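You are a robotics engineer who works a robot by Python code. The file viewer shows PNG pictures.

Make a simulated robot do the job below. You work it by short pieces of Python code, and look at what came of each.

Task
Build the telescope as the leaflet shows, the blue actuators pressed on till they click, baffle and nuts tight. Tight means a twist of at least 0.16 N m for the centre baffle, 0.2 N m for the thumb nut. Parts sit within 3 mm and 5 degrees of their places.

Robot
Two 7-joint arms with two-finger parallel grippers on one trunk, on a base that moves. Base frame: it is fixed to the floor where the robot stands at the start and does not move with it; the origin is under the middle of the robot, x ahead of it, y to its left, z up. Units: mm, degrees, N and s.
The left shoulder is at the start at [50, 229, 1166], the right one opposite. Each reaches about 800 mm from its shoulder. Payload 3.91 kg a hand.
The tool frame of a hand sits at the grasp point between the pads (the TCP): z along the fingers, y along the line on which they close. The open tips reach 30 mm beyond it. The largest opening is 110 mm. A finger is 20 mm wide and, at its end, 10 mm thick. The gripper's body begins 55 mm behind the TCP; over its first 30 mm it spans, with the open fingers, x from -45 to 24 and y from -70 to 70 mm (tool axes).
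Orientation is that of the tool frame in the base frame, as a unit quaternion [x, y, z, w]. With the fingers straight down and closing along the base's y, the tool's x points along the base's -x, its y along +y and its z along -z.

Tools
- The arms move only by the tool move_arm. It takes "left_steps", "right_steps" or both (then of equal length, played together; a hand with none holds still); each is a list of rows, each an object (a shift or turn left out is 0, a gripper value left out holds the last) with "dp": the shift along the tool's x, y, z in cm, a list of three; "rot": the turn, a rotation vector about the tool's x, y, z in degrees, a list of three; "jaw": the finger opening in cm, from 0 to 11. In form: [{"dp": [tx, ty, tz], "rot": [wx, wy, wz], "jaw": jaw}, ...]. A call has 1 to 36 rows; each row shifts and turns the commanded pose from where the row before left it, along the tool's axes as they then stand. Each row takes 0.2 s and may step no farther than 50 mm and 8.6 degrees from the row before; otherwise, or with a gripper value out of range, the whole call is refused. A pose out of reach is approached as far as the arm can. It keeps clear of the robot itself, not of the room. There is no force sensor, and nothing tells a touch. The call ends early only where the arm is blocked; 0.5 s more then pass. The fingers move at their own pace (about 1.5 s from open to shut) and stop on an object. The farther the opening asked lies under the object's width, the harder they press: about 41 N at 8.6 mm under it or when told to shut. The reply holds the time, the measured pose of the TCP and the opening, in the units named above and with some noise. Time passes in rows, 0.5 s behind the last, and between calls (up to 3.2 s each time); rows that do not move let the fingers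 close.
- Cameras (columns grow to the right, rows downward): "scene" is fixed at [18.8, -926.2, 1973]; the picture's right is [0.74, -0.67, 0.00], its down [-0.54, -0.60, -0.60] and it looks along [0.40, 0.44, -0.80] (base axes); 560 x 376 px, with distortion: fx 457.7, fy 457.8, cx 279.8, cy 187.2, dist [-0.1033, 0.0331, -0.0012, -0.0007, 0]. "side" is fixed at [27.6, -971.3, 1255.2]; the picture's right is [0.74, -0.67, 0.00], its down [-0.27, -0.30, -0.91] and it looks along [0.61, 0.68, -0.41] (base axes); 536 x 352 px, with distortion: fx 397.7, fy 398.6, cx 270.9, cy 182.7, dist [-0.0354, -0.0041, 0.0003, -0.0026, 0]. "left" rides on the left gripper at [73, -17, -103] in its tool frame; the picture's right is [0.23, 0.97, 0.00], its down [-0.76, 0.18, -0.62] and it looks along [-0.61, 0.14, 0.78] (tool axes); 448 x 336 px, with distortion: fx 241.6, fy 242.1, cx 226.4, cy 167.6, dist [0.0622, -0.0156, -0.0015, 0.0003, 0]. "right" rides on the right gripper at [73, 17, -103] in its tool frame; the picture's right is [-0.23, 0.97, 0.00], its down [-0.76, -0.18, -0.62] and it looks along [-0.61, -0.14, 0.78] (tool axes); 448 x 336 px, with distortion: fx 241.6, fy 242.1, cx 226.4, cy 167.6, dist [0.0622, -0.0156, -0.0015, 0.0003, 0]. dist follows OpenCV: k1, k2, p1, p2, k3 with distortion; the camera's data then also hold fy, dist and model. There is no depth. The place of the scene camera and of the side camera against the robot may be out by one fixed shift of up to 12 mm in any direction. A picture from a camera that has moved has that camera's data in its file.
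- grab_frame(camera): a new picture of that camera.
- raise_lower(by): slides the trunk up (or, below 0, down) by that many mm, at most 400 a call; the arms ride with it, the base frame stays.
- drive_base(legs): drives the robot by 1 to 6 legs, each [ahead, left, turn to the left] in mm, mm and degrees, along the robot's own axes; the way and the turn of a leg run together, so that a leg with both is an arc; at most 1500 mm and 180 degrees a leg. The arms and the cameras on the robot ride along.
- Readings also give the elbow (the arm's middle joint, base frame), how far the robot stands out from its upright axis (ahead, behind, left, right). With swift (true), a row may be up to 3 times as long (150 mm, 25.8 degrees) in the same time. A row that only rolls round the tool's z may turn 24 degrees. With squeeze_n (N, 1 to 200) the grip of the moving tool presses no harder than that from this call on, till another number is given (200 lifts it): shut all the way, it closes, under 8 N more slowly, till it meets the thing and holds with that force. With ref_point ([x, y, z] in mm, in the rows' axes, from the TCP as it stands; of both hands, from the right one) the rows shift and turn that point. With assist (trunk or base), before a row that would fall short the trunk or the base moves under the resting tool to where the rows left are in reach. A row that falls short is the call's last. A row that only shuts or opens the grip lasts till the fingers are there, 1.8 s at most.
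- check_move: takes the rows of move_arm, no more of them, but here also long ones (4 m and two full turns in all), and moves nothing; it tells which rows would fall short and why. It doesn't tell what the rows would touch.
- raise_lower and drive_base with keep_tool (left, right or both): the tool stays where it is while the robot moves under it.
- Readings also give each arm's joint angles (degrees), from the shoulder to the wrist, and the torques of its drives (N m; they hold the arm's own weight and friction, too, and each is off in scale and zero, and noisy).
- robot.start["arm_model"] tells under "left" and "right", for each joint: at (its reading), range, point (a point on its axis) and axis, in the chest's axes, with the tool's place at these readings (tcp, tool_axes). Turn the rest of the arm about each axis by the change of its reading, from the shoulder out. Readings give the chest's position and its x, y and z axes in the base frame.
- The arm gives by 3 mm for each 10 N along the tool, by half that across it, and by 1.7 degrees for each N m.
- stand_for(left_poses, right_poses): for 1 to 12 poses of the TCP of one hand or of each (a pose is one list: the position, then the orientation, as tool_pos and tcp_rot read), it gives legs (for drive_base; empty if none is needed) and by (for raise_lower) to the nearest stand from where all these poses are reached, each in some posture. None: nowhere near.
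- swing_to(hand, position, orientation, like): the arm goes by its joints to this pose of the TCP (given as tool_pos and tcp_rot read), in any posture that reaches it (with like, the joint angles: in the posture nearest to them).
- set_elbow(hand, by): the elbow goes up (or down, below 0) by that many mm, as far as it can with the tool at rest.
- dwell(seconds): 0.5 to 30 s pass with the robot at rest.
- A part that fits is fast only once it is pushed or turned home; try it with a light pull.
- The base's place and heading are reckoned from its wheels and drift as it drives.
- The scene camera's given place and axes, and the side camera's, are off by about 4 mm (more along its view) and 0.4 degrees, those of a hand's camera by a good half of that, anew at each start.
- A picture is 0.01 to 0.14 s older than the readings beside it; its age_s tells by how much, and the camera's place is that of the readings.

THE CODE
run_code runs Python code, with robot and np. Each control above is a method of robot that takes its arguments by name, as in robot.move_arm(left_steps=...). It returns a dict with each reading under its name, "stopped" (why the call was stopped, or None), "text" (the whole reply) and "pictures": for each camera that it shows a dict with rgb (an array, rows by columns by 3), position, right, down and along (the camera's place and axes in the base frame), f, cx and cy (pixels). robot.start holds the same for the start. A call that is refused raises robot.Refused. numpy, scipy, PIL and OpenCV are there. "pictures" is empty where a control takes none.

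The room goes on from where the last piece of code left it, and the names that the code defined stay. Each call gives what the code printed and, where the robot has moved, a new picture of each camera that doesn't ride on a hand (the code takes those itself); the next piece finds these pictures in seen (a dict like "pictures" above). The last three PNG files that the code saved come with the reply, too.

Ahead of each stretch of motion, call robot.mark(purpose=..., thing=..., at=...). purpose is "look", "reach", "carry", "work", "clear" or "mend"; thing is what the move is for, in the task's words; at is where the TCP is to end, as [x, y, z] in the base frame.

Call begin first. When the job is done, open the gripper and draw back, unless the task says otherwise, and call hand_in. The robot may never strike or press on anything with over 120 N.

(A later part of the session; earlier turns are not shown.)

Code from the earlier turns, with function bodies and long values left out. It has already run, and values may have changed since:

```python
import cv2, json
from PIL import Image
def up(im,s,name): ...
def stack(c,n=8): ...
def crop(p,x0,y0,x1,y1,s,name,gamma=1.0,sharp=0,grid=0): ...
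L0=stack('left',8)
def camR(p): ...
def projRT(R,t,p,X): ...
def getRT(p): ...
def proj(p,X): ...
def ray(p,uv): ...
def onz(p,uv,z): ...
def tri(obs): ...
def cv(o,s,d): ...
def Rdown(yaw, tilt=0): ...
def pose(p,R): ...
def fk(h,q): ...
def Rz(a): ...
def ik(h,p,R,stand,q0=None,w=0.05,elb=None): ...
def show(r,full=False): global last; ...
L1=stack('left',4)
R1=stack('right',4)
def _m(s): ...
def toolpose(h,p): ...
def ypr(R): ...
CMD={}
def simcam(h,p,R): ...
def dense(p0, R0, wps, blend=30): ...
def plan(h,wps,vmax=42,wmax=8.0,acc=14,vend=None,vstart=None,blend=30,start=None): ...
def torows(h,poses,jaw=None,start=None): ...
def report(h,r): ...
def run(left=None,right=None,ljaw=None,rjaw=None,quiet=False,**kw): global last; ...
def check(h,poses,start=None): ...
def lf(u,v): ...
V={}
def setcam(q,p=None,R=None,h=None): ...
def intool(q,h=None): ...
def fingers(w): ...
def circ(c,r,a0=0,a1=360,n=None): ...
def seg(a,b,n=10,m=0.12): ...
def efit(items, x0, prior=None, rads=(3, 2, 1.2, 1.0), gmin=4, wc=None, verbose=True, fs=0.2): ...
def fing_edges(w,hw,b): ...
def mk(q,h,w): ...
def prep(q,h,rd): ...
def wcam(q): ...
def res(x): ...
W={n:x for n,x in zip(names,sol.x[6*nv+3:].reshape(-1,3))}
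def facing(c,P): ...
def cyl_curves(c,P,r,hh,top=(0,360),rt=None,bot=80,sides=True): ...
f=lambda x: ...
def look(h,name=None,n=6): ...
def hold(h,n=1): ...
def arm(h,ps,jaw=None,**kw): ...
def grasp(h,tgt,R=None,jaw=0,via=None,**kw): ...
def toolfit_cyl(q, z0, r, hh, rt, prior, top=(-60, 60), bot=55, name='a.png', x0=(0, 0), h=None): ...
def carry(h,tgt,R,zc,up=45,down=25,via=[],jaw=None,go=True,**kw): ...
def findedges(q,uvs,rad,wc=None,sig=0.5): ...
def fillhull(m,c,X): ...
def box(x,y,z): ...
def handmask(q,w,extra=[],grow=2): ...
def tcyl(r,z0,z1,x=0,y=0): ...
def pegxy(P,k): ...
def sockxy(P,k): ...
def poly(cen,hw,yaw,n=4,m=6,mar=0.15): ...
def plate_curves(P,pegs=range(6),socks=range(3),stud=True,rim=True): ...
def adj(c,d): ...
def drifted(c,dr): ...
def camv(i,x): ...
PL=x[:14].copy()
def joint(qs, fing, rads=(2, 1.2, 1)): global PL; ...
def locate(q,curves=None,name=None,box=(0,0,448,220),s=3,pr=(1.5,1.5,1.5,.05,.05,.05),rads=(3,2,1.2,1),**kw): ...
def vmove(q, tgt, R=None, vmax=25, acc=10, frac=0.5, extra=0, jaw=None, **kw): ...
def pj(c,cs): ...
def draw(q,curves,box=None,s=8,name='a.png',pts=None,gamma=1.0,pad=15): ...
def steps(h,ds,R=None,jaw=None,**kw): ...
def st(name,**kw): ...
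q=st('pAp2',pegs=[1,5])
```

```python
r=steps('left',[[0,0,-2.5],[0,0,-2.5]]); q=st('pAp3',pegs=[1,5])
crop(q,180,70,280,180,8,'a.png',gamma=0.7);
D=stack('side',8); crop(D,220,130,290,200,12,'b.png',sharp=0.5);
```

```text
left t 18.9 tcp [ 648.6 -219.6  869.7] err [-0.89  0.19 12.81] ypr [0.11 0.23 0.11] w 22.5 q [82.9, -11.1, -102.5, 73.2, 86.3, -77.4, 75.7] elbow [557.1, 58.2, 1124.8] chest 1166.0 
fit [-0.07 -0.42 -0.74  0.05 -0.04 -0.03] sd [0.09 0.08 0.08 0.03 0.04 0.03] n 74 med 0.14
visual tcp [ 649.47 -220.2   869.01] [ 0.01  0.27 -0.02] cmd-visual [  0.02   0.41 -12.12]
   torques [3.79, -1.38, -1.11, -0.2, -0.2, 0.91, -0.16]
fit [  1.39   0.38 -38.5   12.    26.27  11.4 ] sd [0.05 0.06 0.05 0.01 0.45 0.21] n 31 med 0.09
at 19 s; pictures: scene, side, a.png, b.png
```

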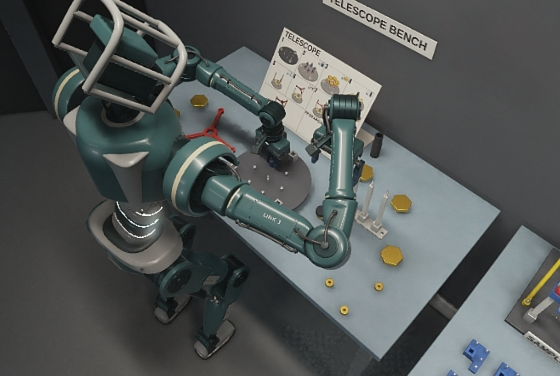

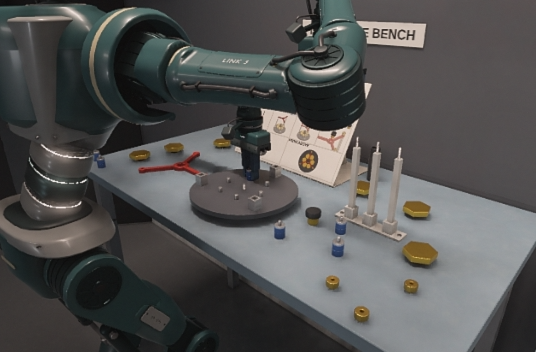

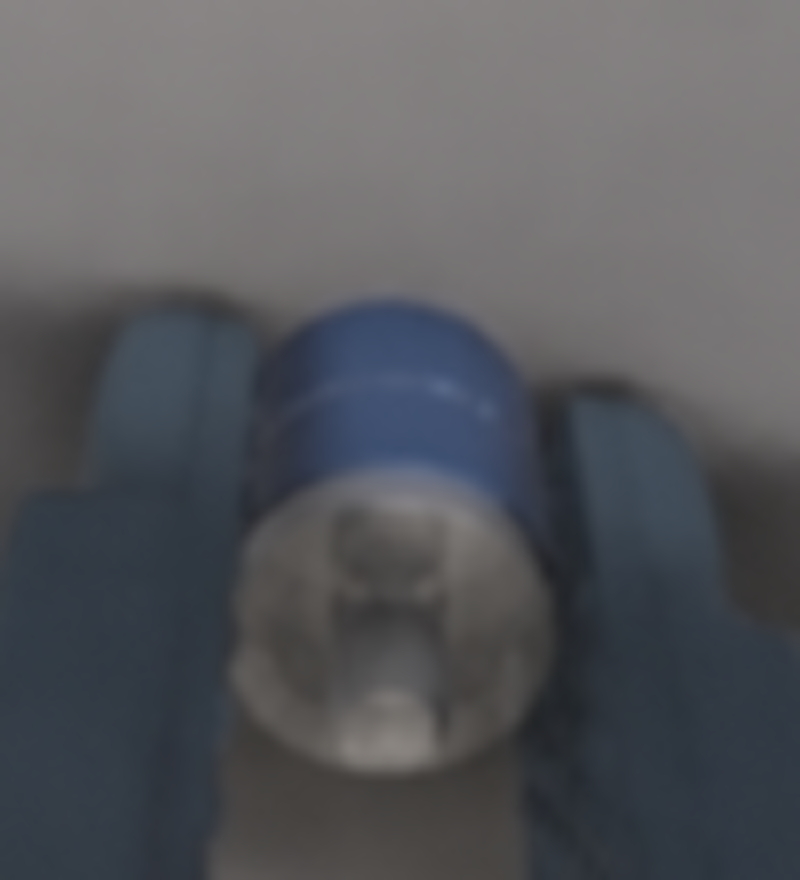

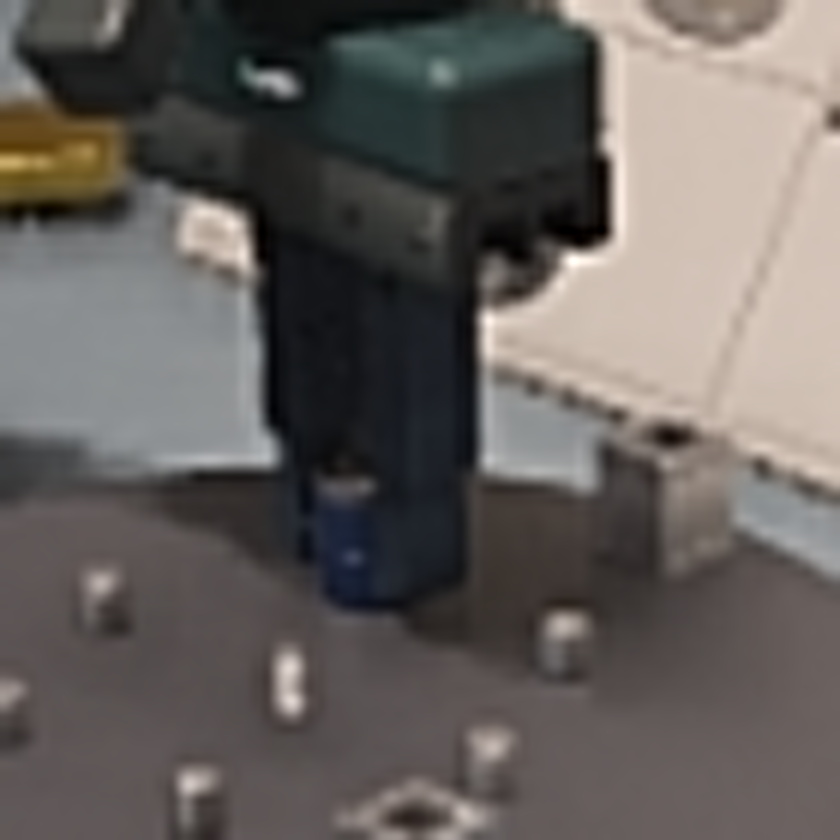

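```python
def actz(q,k,z0=832.5,name=None):
    c=dict(q['cam']); c['mask']=None; xy=pegxy(PL,k)
    x,E=efit([(c,lambda x:pj(c,cyl_curves(c,x[:3],12,x[3],(-60,60),x[4],55,False)))],[xy[0],xy[1],z0,28.3,11.2],[.01,.5,5,2,.5],verbose=False)
    print('   actuator bottom z %.2f (plate %.2f) dy %.2f h %.2f rt %.2f'%(x[2],PL[3],x[1]-xy[1],x[3],x[4]))
    if name: draw(c,cyl_curves(c,x[:3],12,x[3],rt=x[4]),pts=E[0],name=name,gamma=0.7)
    return x[2]
for n in ['pAi','pAp1','pAp2','pAp3']: actz(V[n],0)
robot.mark(purpose='work',thing='blue actuator: try with a light pull',at=[650,-220,871])
r=steps('left',[[0,0,6],[0,0,6],[0,0,2.5]]); q=st('pAu',pegs=[1,5]); actz(q,0)
```

```text
actuator bottom z 834.93 (plate 832.01) dy -0.23 h 29.45 rt 11.55
   actuator bottom z 832.92 (plate 832.01) dy -0.08 h 29.24 rt 11.47
   actuator bottom z 832.90 (plate 832.01) dy -0.10 h 29.11 rt 11.39
   actuator bottom z 832.98 (plate 832.01) dy -0.04 h 28.59 rt 11.32
  left t 19.7 tcp [ 648.7 -219.5  869.7] err [-0.79  0.29 -1.69] ypr [-0.    0.23  0.11] w 22.5 q [83.1, -10.8, -102.3, 73.9, 86.2, -77.6, 76.0] elbow [560.4, 58.6, 1125.8] chest 1165.6 
fit [-0.15 -0.43 -0.73  0.06 -0.05 -0.03] sd [0.09 0.08 0.08 0.03 0.04 0.03] n 73 med 0.13
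visual tcp [ 649.49 -220.17  869.04] [-0.03  0.21 -0.01] cmd-visual [-0.    0.38  2.35]
   torques [12.69, 0.3, 8.68, 0.65, -0.03, -0.17, -0.08]
fit [  1.41   0.3  -38.5   12.    24.32  10.5 ] sd [0.05 0.06 0.05 0.01 0.52 0.22] n 32 med 0.12
   actuator bottom z 832.99 (plate 832.01) dy 0.02 h 28.40 rt 11.17
at 20 s; pictures: scene, side
```

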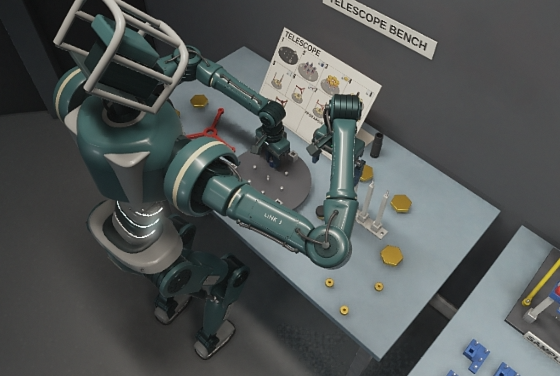

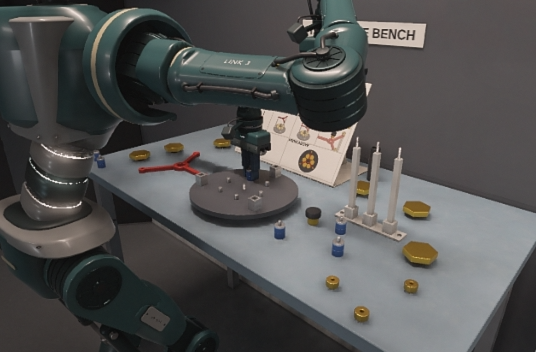

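```python
def release(h,jaw,back=(0,0,0),thing='',pre=True):
    robot.mark(purpose='clear',thing=thing,at=[float(v) for v in CMD[h][0]+back])
    p,R=CMD[h]; p=p+np.array(back,float)
    ps=[(p,R)]*(2 if np.any(back) else 1)
    return arm(h,ps,{len(ps)-1:jaw},quiet=True)
def fl(v): return [float(a) for a in v]
ZT=799.3
def fit_act(q,xy,name='a.png'):
    q['mask']=handmask(q,q['w'],grow=1); c=wcam(q)
    x,E=efit([(c,lambda x:pj(c,cyl_curves(c,x[:3],12,x[3],(-100,100),x[4])))],[xy[0],xy[1],ZT,28.4,11.2],[10,10,.7,.3,.1],rads=(6,4,2,1.2,1))
    draw(c,cyl_curves(c,x[:3],12,x[3],rt=x[4]),pts=E[0],name=name,gamma=0.7); return x
def go_hover(h,key,z,R,zc,jaw,thing,zg,**kw):
    robot.mark(purpose='reach',thing=thing,at=fl([W[key][0],W[key][1],zg]))
    r=carry(h,[W[key][0],W[key][1],z],R,zc,jaw=jaw,**kw); return look(h,key+'h')
release('left',42,(0,0,-2.2),'blue actuator')
q=go_hover('left','a5',885,Rdown(0),920,{4:50},'blue actuator',838,up=30,down=60)
x=fit_act(q,W['a5']); crop(q,0,0,448,230,2,'b.png');
```

```text
left t 24.7 tcp [430.1 303.8 884.8] err [ 1.66  0.69 -0.2 ] ypr [0.   0.23 0.  ] w 49.6 q [92.6, 103.0, -112.0, 129.5, 76.9, -75.2, 18.4] elbow [149.7, 376.1, 1154.9] chest 1164.2 
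fit [430.14 305.59 799.4   28.5   11.44] sd [0.18 0.05 0.53 0.22 0.05] n 63 med 0.14
at 25 s; pictures: scene, side, a.png, b.png
```

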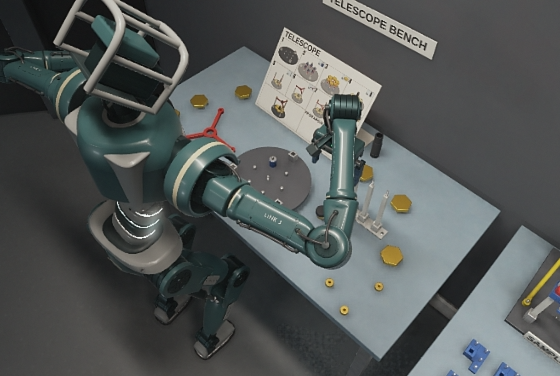

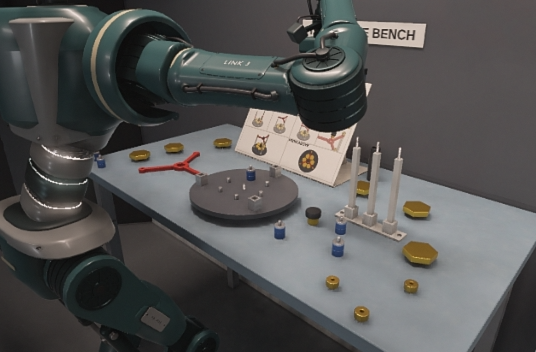

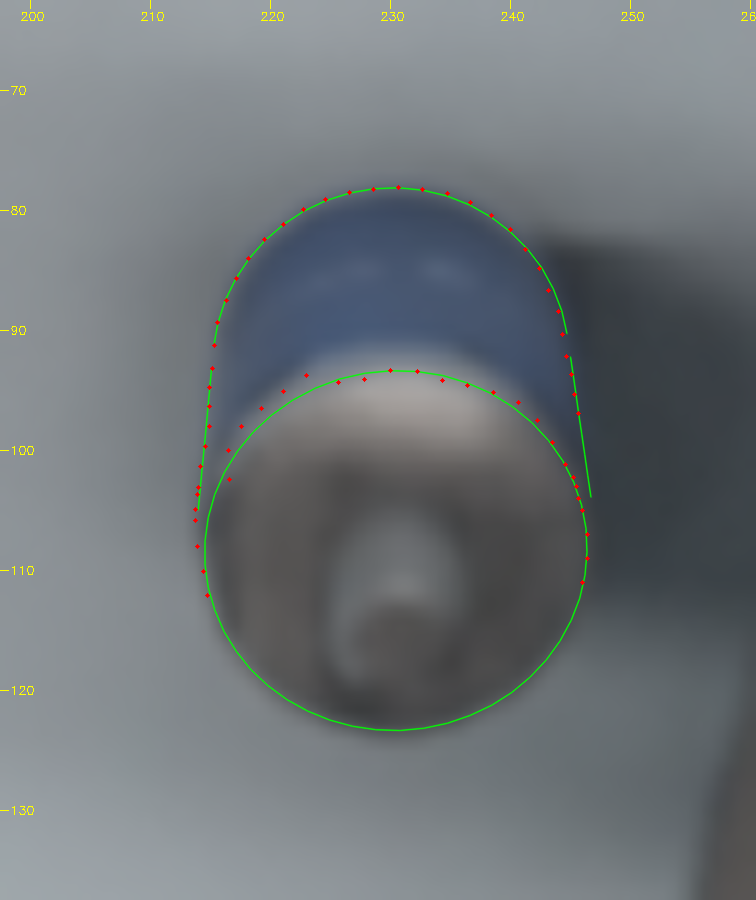

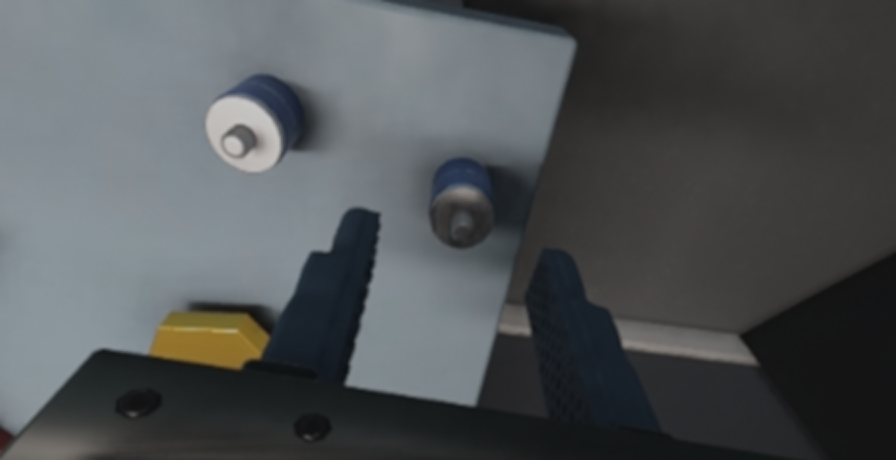

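```python
def held_act(q,z0=-39.0,name=None):
    o=dict(q); o['mask']=None; c=setcam(o,np.zeros(3),Rdown(0))
    x,E=efit([(c,lambda x:pj(c,cyl_curves(c,x[:3],12,x[3],(-50,50),x[4],55,False)))],[0,0,z0,28.4,11.2],[5,1,.02,1,.3],verbose=False)
    if name: draw(c,cyl_curves(c,x[:3],12,x[3],rt=x[4]),pts=E[0],name=name,gamma=0.7)
    print('held',x); return x
def pick_act(q,x,k,yaw=0,zc=915):
    h=q['h']; tgt=np.array([x[0],x[1],x[2]+39])+q['cmd'][0]-q['tm']
    robot.mark(purpose='reach',thing='blue actuator',at=fl(tgt))
    r=grasp(h,tgt); g=look(h); held_act(g)
    assert 21<r[h+'_grip_width']<24.5
    xy=pegxy(PL,k); robot.mark(purpose='carry',thing='blue actuator',at=fl([xy[0],xy[1],871]))
    carry(h,[xy[0],xy[1],888],Rdown(yaw),zc,up=50,down=35)
    e=look(h,'peg%d'%k); e['hx']=held_act(e,name='b.png'); e['mask']=handmask(e,23,[tcyl(12,2,39)])
    locate(e,name='a.png',pegs=[j for j in range(6) if j not in DONE and j!=k]); return e
DONE=[0]
xa=fit_act(V['a5h'],W['a4'],None); W['a4'][:2]=xa[:2]
e=pick_act(V['a5h'],x,1)
```

```text
fit [418.78 231.59 799.11  28.94  11.11] sd [0.14 0.12 0.47 0.19 0.04] n 62 med 0.12
  left t 26.6 tcp [427.6 304.8 839. ] err [-0.11 -0.01  0.16] ypr [0.   0.23 0.  ] w 22.7 q [87.6, 99.2, -117.4, 125.9, 71.8, -65.7, 20.6] elbow [168.0, 382.8, 1155.9] chest 1164.2 
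held [  0.62  -0.1  -39.    25.68  11.26]
  left t 30.6 tcp [ 597.  -192.8  890.2] err [1.32 0.42 2.2 ] ypr [0.   0.23 0.  ] w 22.7 q [85.7, -3.2, -101.6, 92.9, 84.8, -78.8, 87.3] elbow [559.3, 98.3, 1138.7] chest 1164.6 
held [  0.71  -0.09 -39.    25.74  11.39]
fit [-1.43 -0.5  -1.94  0.03 -0.05  0.06] sd [0.1  0.1  0.06 0.03 0.04 0.02] n 134 med 0.16
visual tcp [ 595.44 -192.9   887.7 ] [-0.05  0.26 -0.1 ] cmd-visual [ 0.24 -0.32  0.3 ]
at 31 s; pictures: scene, side, b.png, a.png
```

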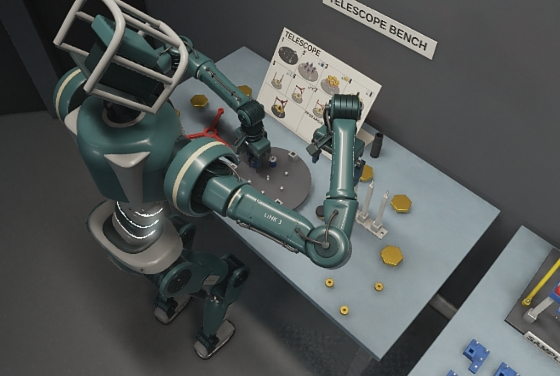

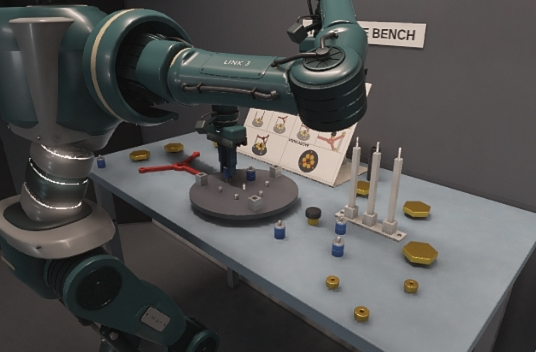

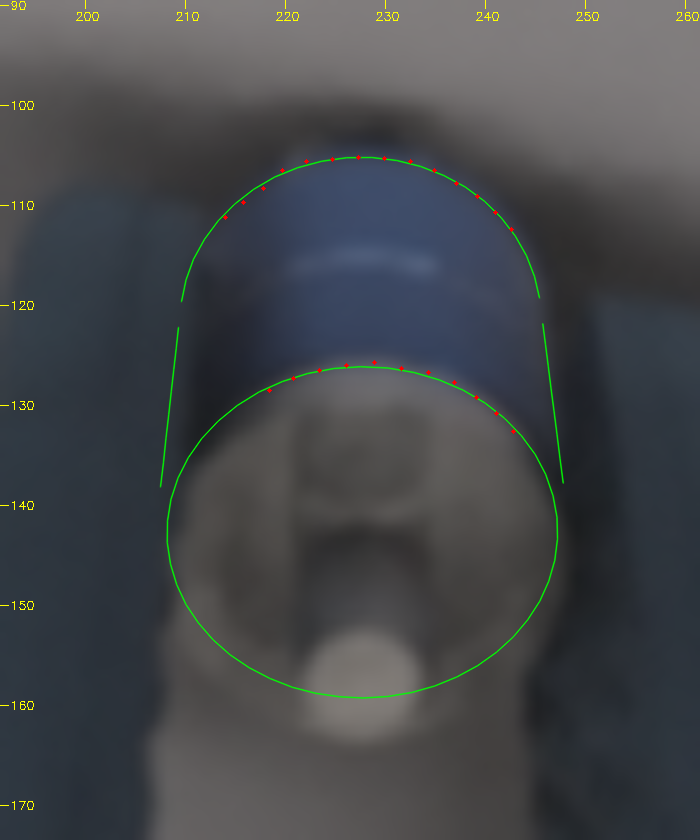

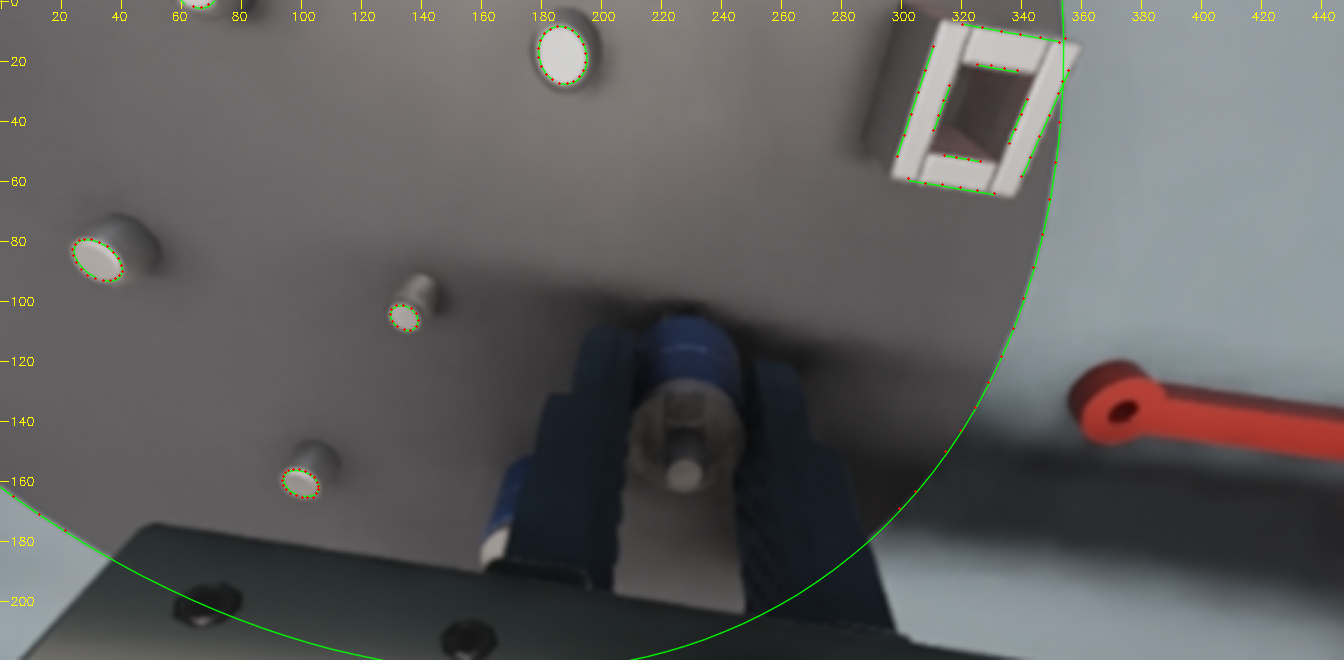

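```python
def press_act(e,k,zs=872.0):
    h=e['h']; xy=pegxy(PL,k); o=(e['vR']@np.diag([-1.,1,-1])@np.array([e['hx'][0],e['hx'][1],-39]))[:2]
    d=np.r_[xy-o,zs]-e['vp']; print('shift',d)
    robot.mark(purpose='work',thing='blue actuator: press on till it clicks',at=fl([xy[0],xy[1],zs]))
    dz=d[2]; steps(h,[[d[0],d[1],-2],[0,0,-3],[0,0,(dz+5)/3],[0,0,(dz+5)/3],[0,0,(dz+5)/3],[0,0,-3.5],[0,0,-3],[0,0,-2.5]])
    kw=dict(pegs=[j for j in range(6) if j not in DONE and j!=k])
    p=look(h,'pr%d'%k); p['mask']=handmask(p,23,[tcyl(12,2,39)]); locate(p,**kw); actz(p,k); print(last[h+'_joint torques'])
    assert p['vp'][2]<zs+1.8
    lag=(p['vp'][2]-p['cmd'][0][2])+(e['cmd'][0][2]-e['vp'][2]); print('lag',lag)
    robot.mark(purpose='work',thing='blue actuator: try with a light pull',at=fl([xy[0],xy[1],zs]))
    steps(h,[[0,0,lag/2],[0,0,lag/2],[0,0,2.5]])
    u=look(h,'pu%d'%k); u['mask']=handmask(u,23,[tcyl(12,2,39)]); locate(u,**kw); actz(u,k,name='c.png'); print(last[h+'_joint torques'])
    print('rise under pull',u['vp'][2]-p['vp'][2]); return u['vp'][2]-p['vp'][2]
press_act(e,1)
```

```text
shift [ -0.65  -0.16 -15.7 ]
  left t 32.5 tcp [ 594.9 -194.   872.6] err [-0.13 -0.63  9.3 ] ypr [0.   0.34 0.  ] w 22.7 q [84.3, -4.0, -103.5, 91.5, 83.6, -77.2, 87.1] elbow [558.3, 98.1, 1129.4] chest 1167.4 
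fit [-1.26 -0.1  -0.57  0.04 -0.06  0.01] sd [0.08 0.08 0.05 0.03 0.04 0.01] n 129 med 0.19
visual tcp [ 594.7  -193.44  872.18] [-0.09  0.44  0.14] cmd-visual [ 0.34  0.07 -8.88]
   actuator bottom z 832.99 (plate 832.01) dy -0.14 h 25.53 rt 11.33
[4.71, -1.52, 0.73, -0.51, -0.28, 1.33, -0.06]
lag 9.181469394810392
  left t 33.3 tcp [ 595.  -193.9  872.3] err [-0.03 -0.53 -2.68] ypr [-0.11  0.34 -0.11] w 22.7 q [84.4, -3.7, -103.4, 92.1, 83.5, -77.2, 87.3] elbow [560.8, 97.4, 1131.2] chest 1166.0 
fit [-1.3  -0.03 -0.63  0.03 -0.08  0.01] sd [0.08 0.08 0.06 0.03 0.04 0.02] n 129 med 0.19
visual tcp [ 594.77 -193.34  871.82] [-0.14  0.36  0.06] cmd-visual [ 0.27 -0.04  3.17]
   actuator bottom z 832.97 (plate 832.01) dy -0.10 h 25.55 rt 11.32
[11.84, -0.62, 9.65, 1.11, 0.11, -0.37, -0.07]
rise under pull -0.3655357670484136
at 33 s; pictures: scene, side, c.png
```

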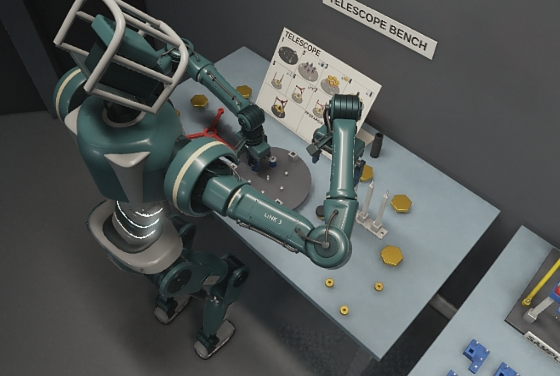

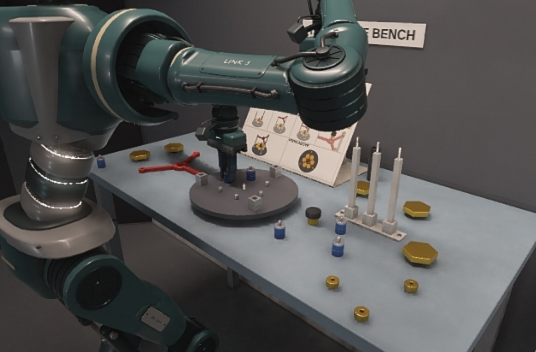

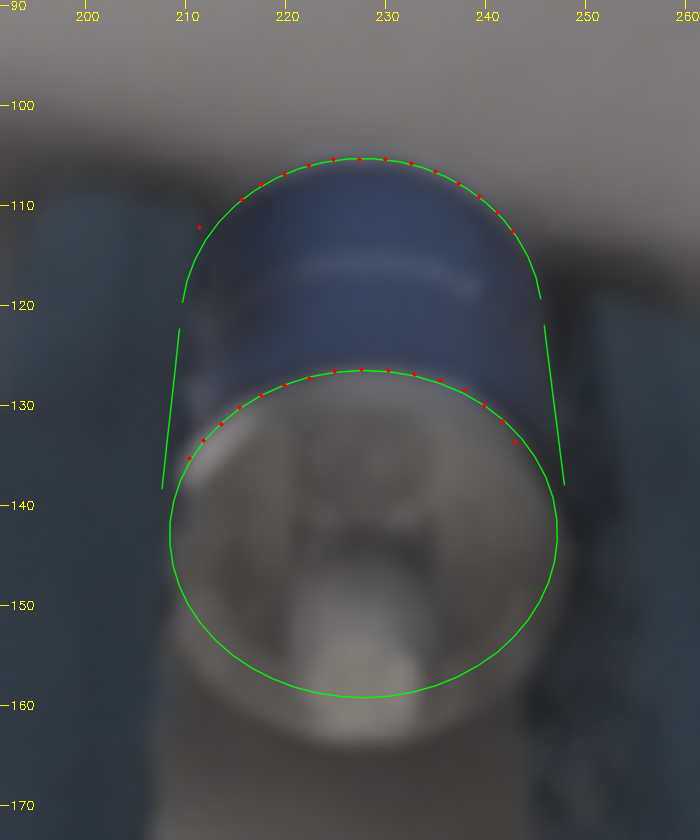

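```python
DONE.append(1)
release('left',42,(0,0,-2.8),'blue actuator')
W['a4'][:2]+=[-2,-1]
q=go_hover('left','a4',885,Rdown(0),920,{4:50},'blue actuator',838,up=30,down=60)
x=fit_act(q,W['a4'],'c.png')
assert np.hypot(*(x[:2]-W['a4'][:2]))<6
e=pick_act(q,x,2)
```

```text
left hand would fall short: row 11, 12, 13 (row 11: joint 4 at its end (1 is at the shoulder); short by 31.0 mm and 0.0 degrees; another posture of the arm reaches the last pose; with assist the robot looks for a place from which the rows are in reach)
Traceback (most recent call last):
  File "code33", line 5, in <module>
    q=go_hover('left','a4',885,Rdown(0),920,{4:50},'blue actuator',838,up=30,down=60)
  File "code30", line 15, in go_hover
    r=carry(h,[W[key][0],W[key][1],z],R,zc,jaw=jaw,**kw); return look(h,key+'h')
  File "code21", line 10, in carry
    if t!='every row is in reach': print(t); raise Exception('reach')
                                             ^^^^^^^^^^^^^^^^^^^^^^^^
Exception: reach
at 34 s; pictures: scene, side
```

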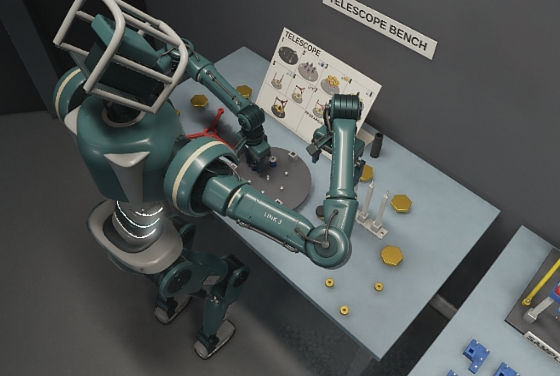

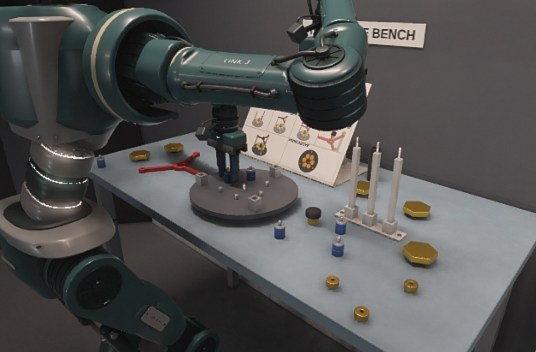

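```python
ps=plan('left',[(np.r_[CMD['left'][0][:2],915],Rdown(0),30),([520,130,910],Rdown(0),120),([440,225,895],Rdown(0),30),([418,231,880],Rdown(0))])
t=check('left',ps); print(t)
if t=='every row is in reach':
    robot.mark(purpose='reach',thing='blue actuator',at=[418,231,838])
    arm('left',ps,{4:50}); q=look('left','a4h'); x=fit_act(q,[419,231],'c.png')
    print(check('left',plan('left',[([418,231,838],Rdown(0),1),([418,231,880],Rdown(0),20),([500,170,900],Rdown(0),100),([545,-100,915],Rdown(0)),([545,-227,915],Rdown(0)),([545,-227,888],Rdown(0))])))
```

```text
every row is in reach
  left t 37.4 tcp [416.7 229.2 879.4] err [-1.3 -1.8 -0.6] ypr [-0.12 -0.23 -0.23] w 49.7 q [89.0, 97.6, -114.4, 141.0, 70.1, -74.3, 36.1] elbow [175.7, 386.6, 1155.0] chest 1165.5 
fit [418.54 231.69 798.86  27.77  11.54] sd [0.19 0.06 0.54 0.23 0.05] n 63 med 0.17
every row is in reach
at 37 s; pictures: scene, side, c.png
```

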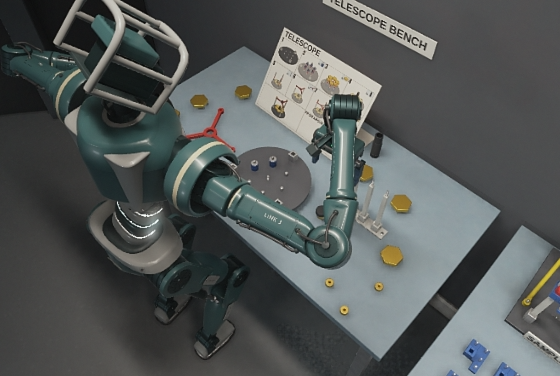

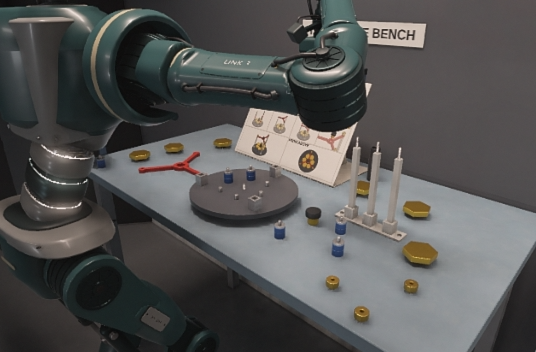

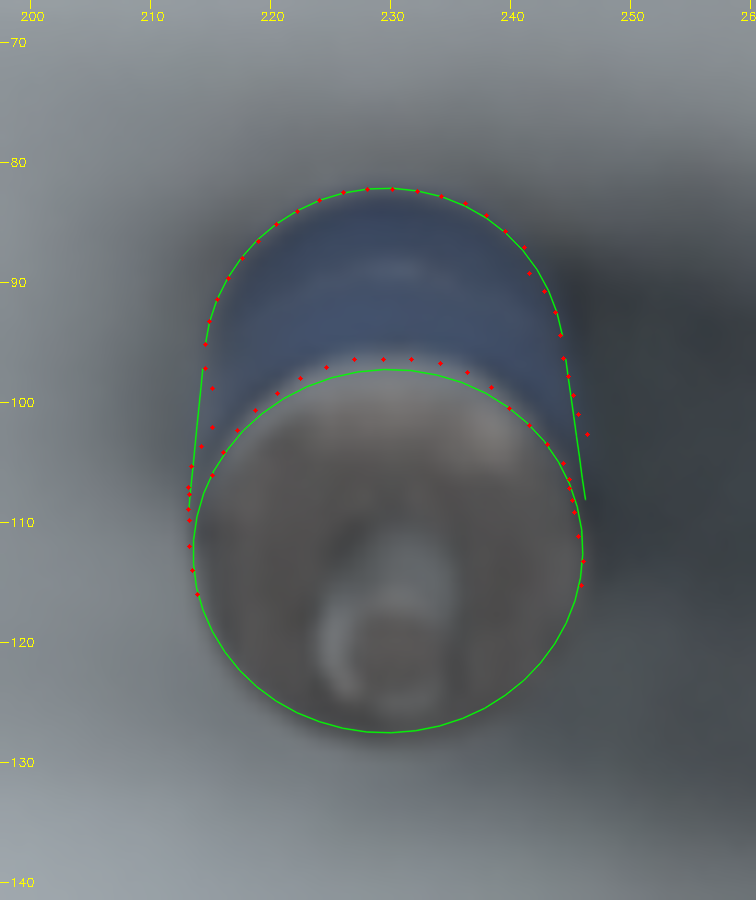

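```python
def pick_act(q,x,k,yaw=0,zc=915,via=None):
    h=q['h']; tgt=np.array([x[0],x[1],x[2]+39])+q['cmd'][0]-q['tm']
    robot.mark(purpose='reach',thing='blue actuator',at=fl(tgt))
    r=grasp(h,tgt); g=look(h); held_act(g)
    assert 21<r[h+'_grip_width']<24.5
    xy=pegxy(PL,k); robot.mark(purpose='carry',thing='blue actuator',at=fl([xy[0],xy[1],871]))
    if via:
        ps=plan(h,via+[([xy[0],xy[1],zc],Rdown(yaw),35),([xy[0],xy[1],888],Rdown(yaw))]); t=check(h,ps); assert t=='every row is in reach',t
        arm(h,ps)
    else: carry(h,[xy[0],xy[1],888],Rdown(yaw),zc,up=50,down=35)
    e=look(h,'peg%d'%k); e['hx']=held_act(e,name='b.png'); e['mask']=handmask(e,23,[tcyl(12,2,39)])
    locate(e,name='a.png',pegs=[j for j in range(6) if j not in DONE and j!=k]); return e
e=pick_act(q,x,2,zc=920,via=[([419,232,882],Rdown(0),22),([505,165,910],Rdown(0),100)])
```

```text
left t 39.5 tcp [417.9 232.9 836.6] err [-0.59  0.45 -1.43] ypr [-0.11 -0.23 -0.11] w 22.6 q [83.6, 93.2, -118.8, 136.5, 63.4, -66.4, 38.8] elbow [199.1, 391.3, 1156.7] chest 1165.5 
held [ -0.29   0.06 -39.    29.3   11.09]
  left t 43.1 tcp [ 543.9 -226.5  888.8] err [-1.35  0.27  0.8 ] ypr [-0.11  0.11 -0.23] w 22.6 q [85.9, -9.3, -102.5, 96.8, 84.4, -78.6, 97.2] elbow [561.7, 64.4, 1139.1] chest 1165.9 
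held [ -0.22   0.27 -39.    29.29  11.31]
fit [-1.48 -1.16 -0.83  0.05 -0.05 -0.04] sd [0.11 0.13 0.06 0.03 0.04 0.02] n 127 med 0.12
visual tcp [ 543.21 -227.24  888.34] [-0.18  0.17 -0.2 ] cmd-visual [ 2.05  0.47 -0.34]
at 43 s; pictures: scene, side, b.png, a.png
```

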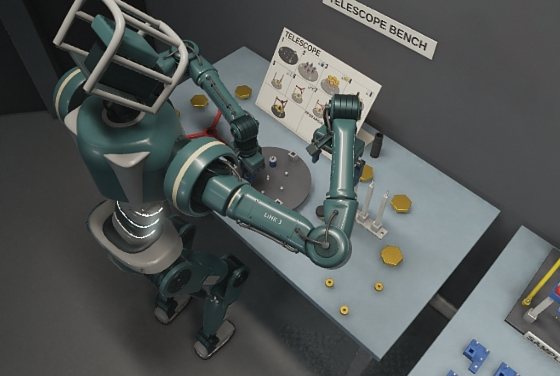

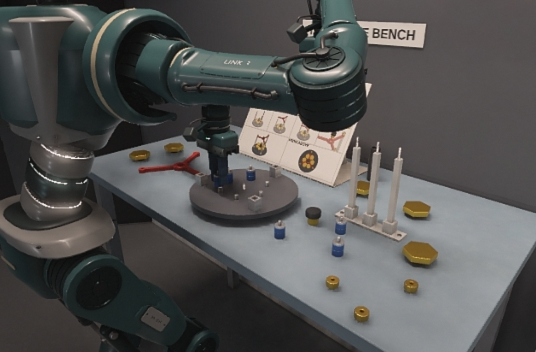

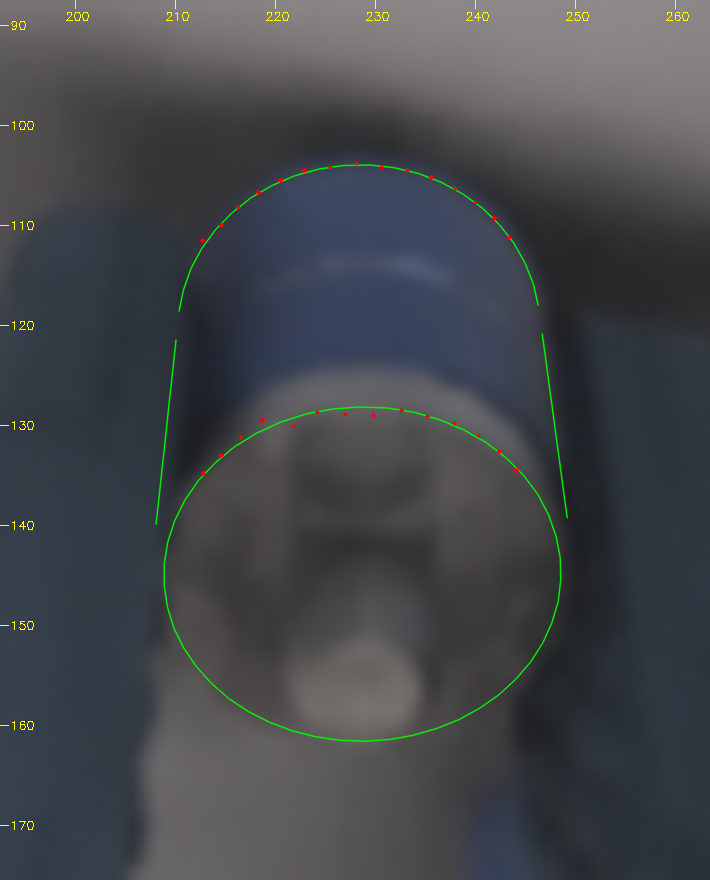

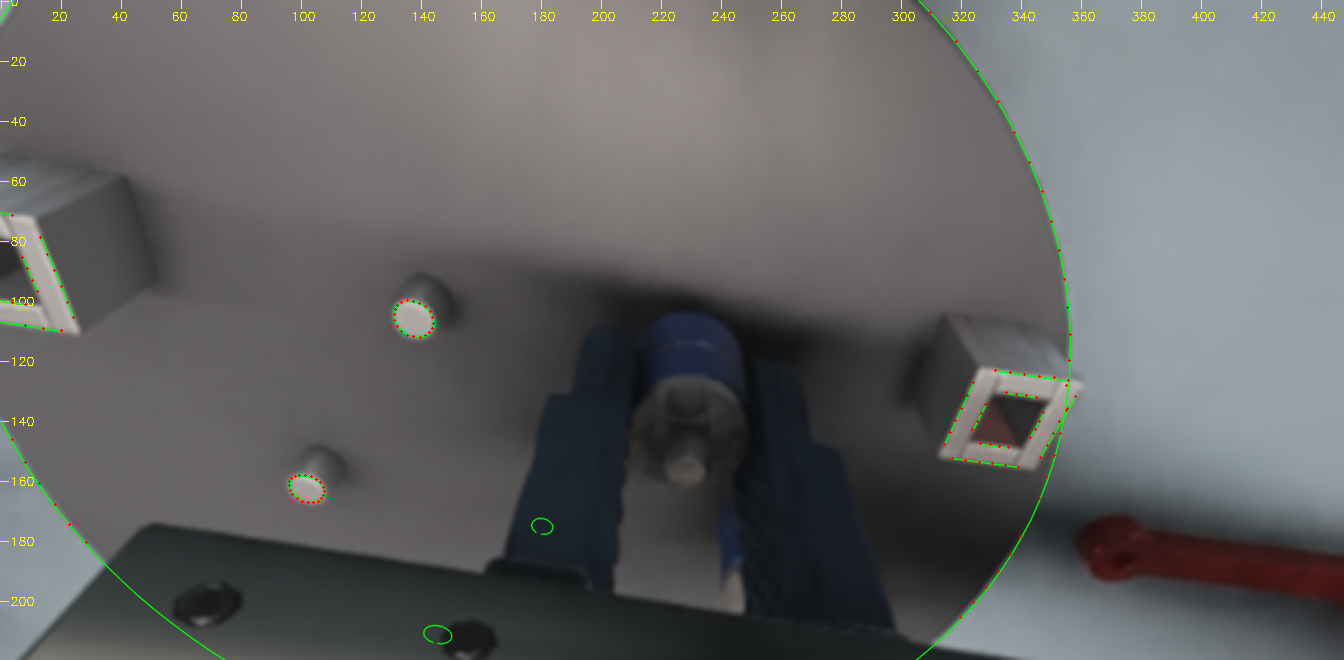

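```python
press_act(e,2)
```

```text
shift [  2.14   0.34 -16.34]
  left t 45.0 tcp [ 546.2 -226.9  870.7] err [-1.2  -0.48  8.04] ypr [-0.23  0.   -0.11] w 22.6 q [83.8, -9.6, -104.3, 94.9, 82.7, -77.4, 96.0] elbow [558.1, 66.7, 1129.1] chest 1165.3 
fit [-0.95  0.27 -1.04  0.01 -0.05  0.04] sd [0.1  0.12 0.07 0.03 0.04 0.02] n 96 med 0.14
visual tcp [ 546.34 -226.91  870.3 ] [-0.19  0.02 -0.05] cmd-visual [ 1.06  0.49 -7.64]
   actuator bottom z 832.81 (plate 832.01) dy -0.19 h 25.27 rt 11.14
[4.99, -0.25, 0.79, -1.75, -0.72, 0.67, -0.13]
lag 7.302037855294998
  left t 45.8 tcp [ 546.3 -226.9  870.8] err [-1.1  -0.48 -1.66] ypr [-0.23  0.   -0.11] w 22.6 q [83.9, -9.4, -104.1, 95.3, 82.7, -77.4, 96.2] elbow [559.3, 67.2, 1127.2] chest 1165.4 
fit [-0.95  0.25 -1.07 -0.   -0.05  0.06] sd [0.1  0.12 0.07 0.03 0.04 0.02] n 96 med 0.12
visual tcp [ 546.37 -226.9   870.31] [-0.21 -0.   -0.06] cmd-visual [1.03 0.47 2.16]
   actuator bottom z 832.79 (plate 832.01) dy -0.17 h 25.38 rt 11.16
[10.43, 0.19, 8.28, -0.19, -0.43, -0.48, -0.11]
rise under pull 0.0033816121062955062
at 46 s; pictures: scene, side, c.png
```

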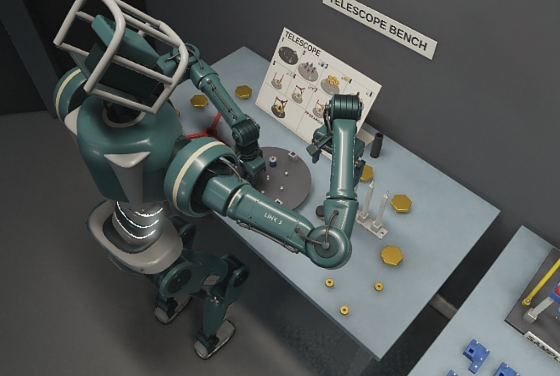

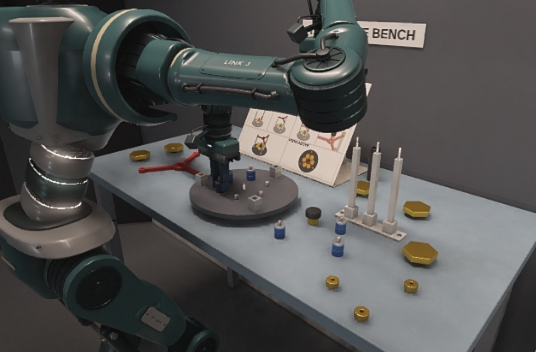

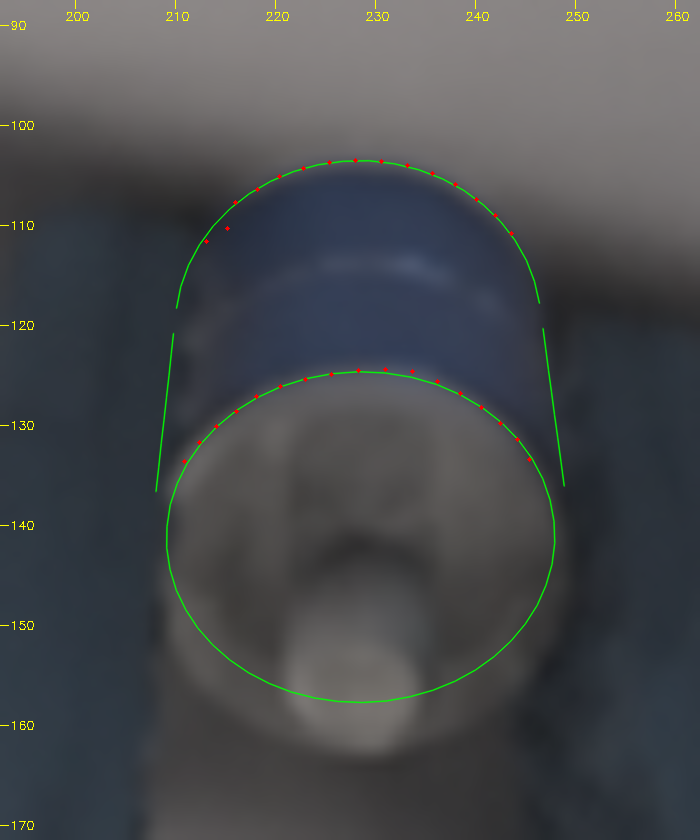

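```python
DONE.append(2)
def hexv(cen,hw,yaw):
    a=np.radians(yaw+30+60*np.arange(7)); r=hw/np.cos(np.pi/6); return np.c_[cen[0]+r*np.cos(a),cen[1]+r*np.sin(a),a*0+cen[2]]
def mirror_curves(c,cen,yaw,hw,th,ref=None,n=10,tops=True):
    # yaw: heading of a flat's normal. The far top edges and the near bottom edges make the outline.
    cen=np.asarray(cen,float); vt=hexv(cen,hw,yaw); vb=hexv(cen-[0,0,th],hw,yaw); cs=[]
    rc,ry=ref if ref is not None else (cen,yaw)
    for i in range(6):
        a=np.radians(ry+60*(i+1)); nrm=np.array([np.cos(a),np.sin(a),0]); d=(c['T']-rc)@nrm-28
        if d>4:
            cs.append(seg(vb[i],vb[i+1],n))
            if tops and d>25: cs.append(seg(vt[i],vt[i+1],n))
        elif d<-1: cs.append(seg(vt[i],vt[i+1],n))
    return cs
YEL=np.array([.6,.3,-.9])
def fit_mirror(c,cen,hw=28,th=10,yaw=None,pr=(6,6,1,8,1,3),name=None,tops=False):
    best=None
    if yaw is None:
        im=c['rgb']; g=((im[...,0]-im[...,2])>0.3*im[...,0]).astype(np.float32)
        for y in range(-30,30,4):
            m=np.zeros(g.shape,np.uint8); fillhull(m,c,np.vstack([hexv(cen,hw,y),hexv(np.array(cen)-[0,0,th],hw,y)])); s=(m*(2*g-1)).sum()
            if best is None or s>best[0]: best=(s,y)
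        yaw=best[1]
    x0=np.r_[cen,yaw,hw,th]; ref=(np.array(cen,float),yaw)
    f=lambda x:pj(c,mirror_curves(c,x[:3],x[3],x[4],x[5],ref,tops=tops))
    x,E=efit([(c,f)],x0,pr,rads=(5,3,2,1.2,1),wc=YEL,gmin=2)
    im=draw(c,mirror_curves(c,x[:3],x[3],x[4],x[5],ref),pts=E[0],name=name,gamma=0.8)
    return x,im
MI={}; ims=[]
V['a6h']['mask']=handmask(V['a6h'],50.6)
for k,c in [('m6',wcam(V['a6h'])),('m5',wcam(L1)),('m4',drifted(wcam(L0),[1.3,1.5,-.09])),('m1',wcam(R1)),('m2',wcam(R1)),('m3',wcam(R1))]:
    print(k,end=' '); MI[k],im=fit_mirror(c,np.r_[W[k][:2],821]); ims.append(cv2.resize(im,(500,450)))
Image.fromarray(np.vstack([np.hstack(ims[:3]),np.hstack(ims[3:])])).save('a.png')
```

```text
m6 fit [812.77 131.64 821.25   2.61  28.78  13.17] sd [0.67 0.45 0.98 0.21 0.17 0.25] n 60 med 0.11
m5 fit [657.23 204.69 821.22  -8.7   29.58  11.4 ] sd [0.18 0.89 0.99 0.35 0.1  0.29] n 60 med 0.05
m4 fit [537.8  212.65 821.21  10.85  29.75  10.08] sd [0.5  0.85 0.99 0.56 0.42 1.16] n 38 med 0.08
m1 fit [ 690.22 -692.18  821.06  -28.46   28.38    1.61] sd [0.38 0.54 0.99 0.34 0.1  0.37] n 60 med 0.07
m2 fit [ 857.3  -592.91  821.17  -14.04   28.37   14.79] sd [0.86 0.32 0.99 0.73 0.21 0.88] n 55 med 0.15
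m3 fit [ 861.02 -430.51  821.13   13.87   27.98   15.11] sd [0.88 0.22 0.99 0.7  0.24 0.84] n 57 med 0.19
at 46 s; pictures: a.png
```

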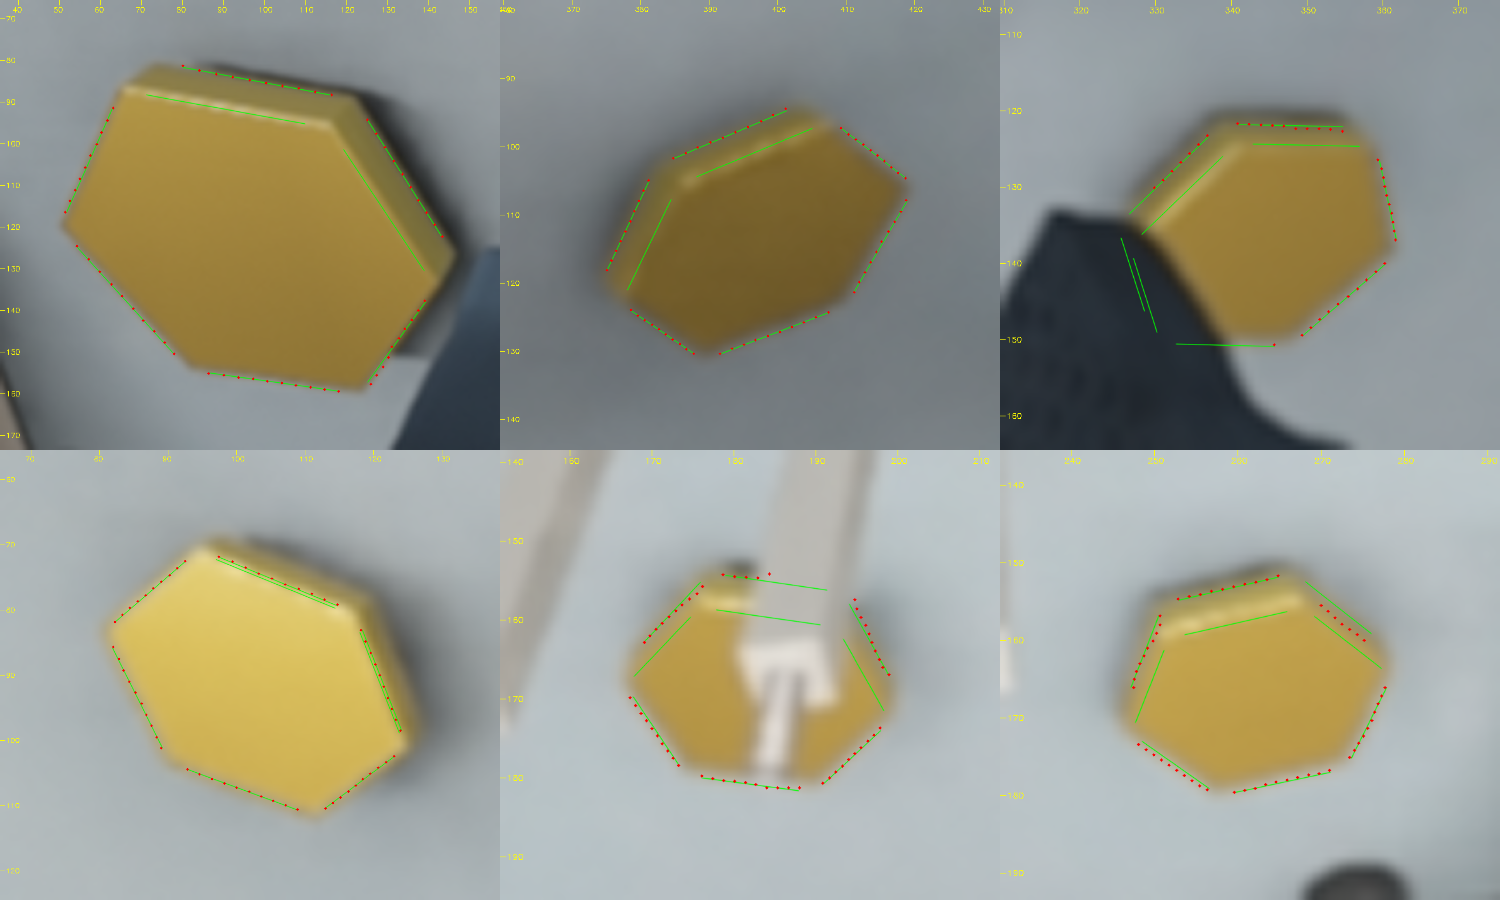

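```python
release('left',42,(0,0,-2.3),'blue actuator')
pl=plan('left',[(np.r_[CMD['left'][0][:2],915],Rdown(0),30),([537,190,905],Rdown(38),40),([537,212,880],Rdown(40.9))])
pr=plan('right',[([560,-450,960],Rdown(0),60),([546.5,-442.4,882],Rdown(0))])
print(check('left',pl),check('right',pr))
robot.mark(purpose='reach',thing='blue actuator',at=[546.5,-442.4,838])
r=run(left=pl,right=pr,ljaw={4:80},rjaw=50)
q=look('right','a1h'); x=fit_act(q,W['a1'],'a.png'); crop(q,0,0,448,230,2,'b.png');
m=look('left','m4h'); crop(m,0,0,448,230,3,'c.png');
```

```text
every row is in reach every row is in reach
  left t 49.9 tcp [535.6 210.9 880.7] err [-1.4 -1.1  0.7] ypr [41.11  0.13 -0.3 ] w 79.8 q [89.9, 73.0, -110.1, 123.1, 78.5, -72.9, 83.1] elbow [308.8, 388.6, 1161.5] chest 1167.7 
  right t 49.9 tcp [ 545.9 -443.   880.5] err [-0.6 -0.6 -1.5] ypr [ 0.    0.11 -0.11] w 49.8 q [27.9, 95.2, -55.4, 139.7, -108.8, 69.0, -120.5] elbow [386.9, -671.4, 1186.6] chest 1167.7 
fit [ 546.24 -443.07  799.32   28.63   11.26] sd [0.17 0.06 0.53 0.21 0.06] n 60 med 0.13
at 50 s; pictures: scene, side, a.png, b.png, c.png
```

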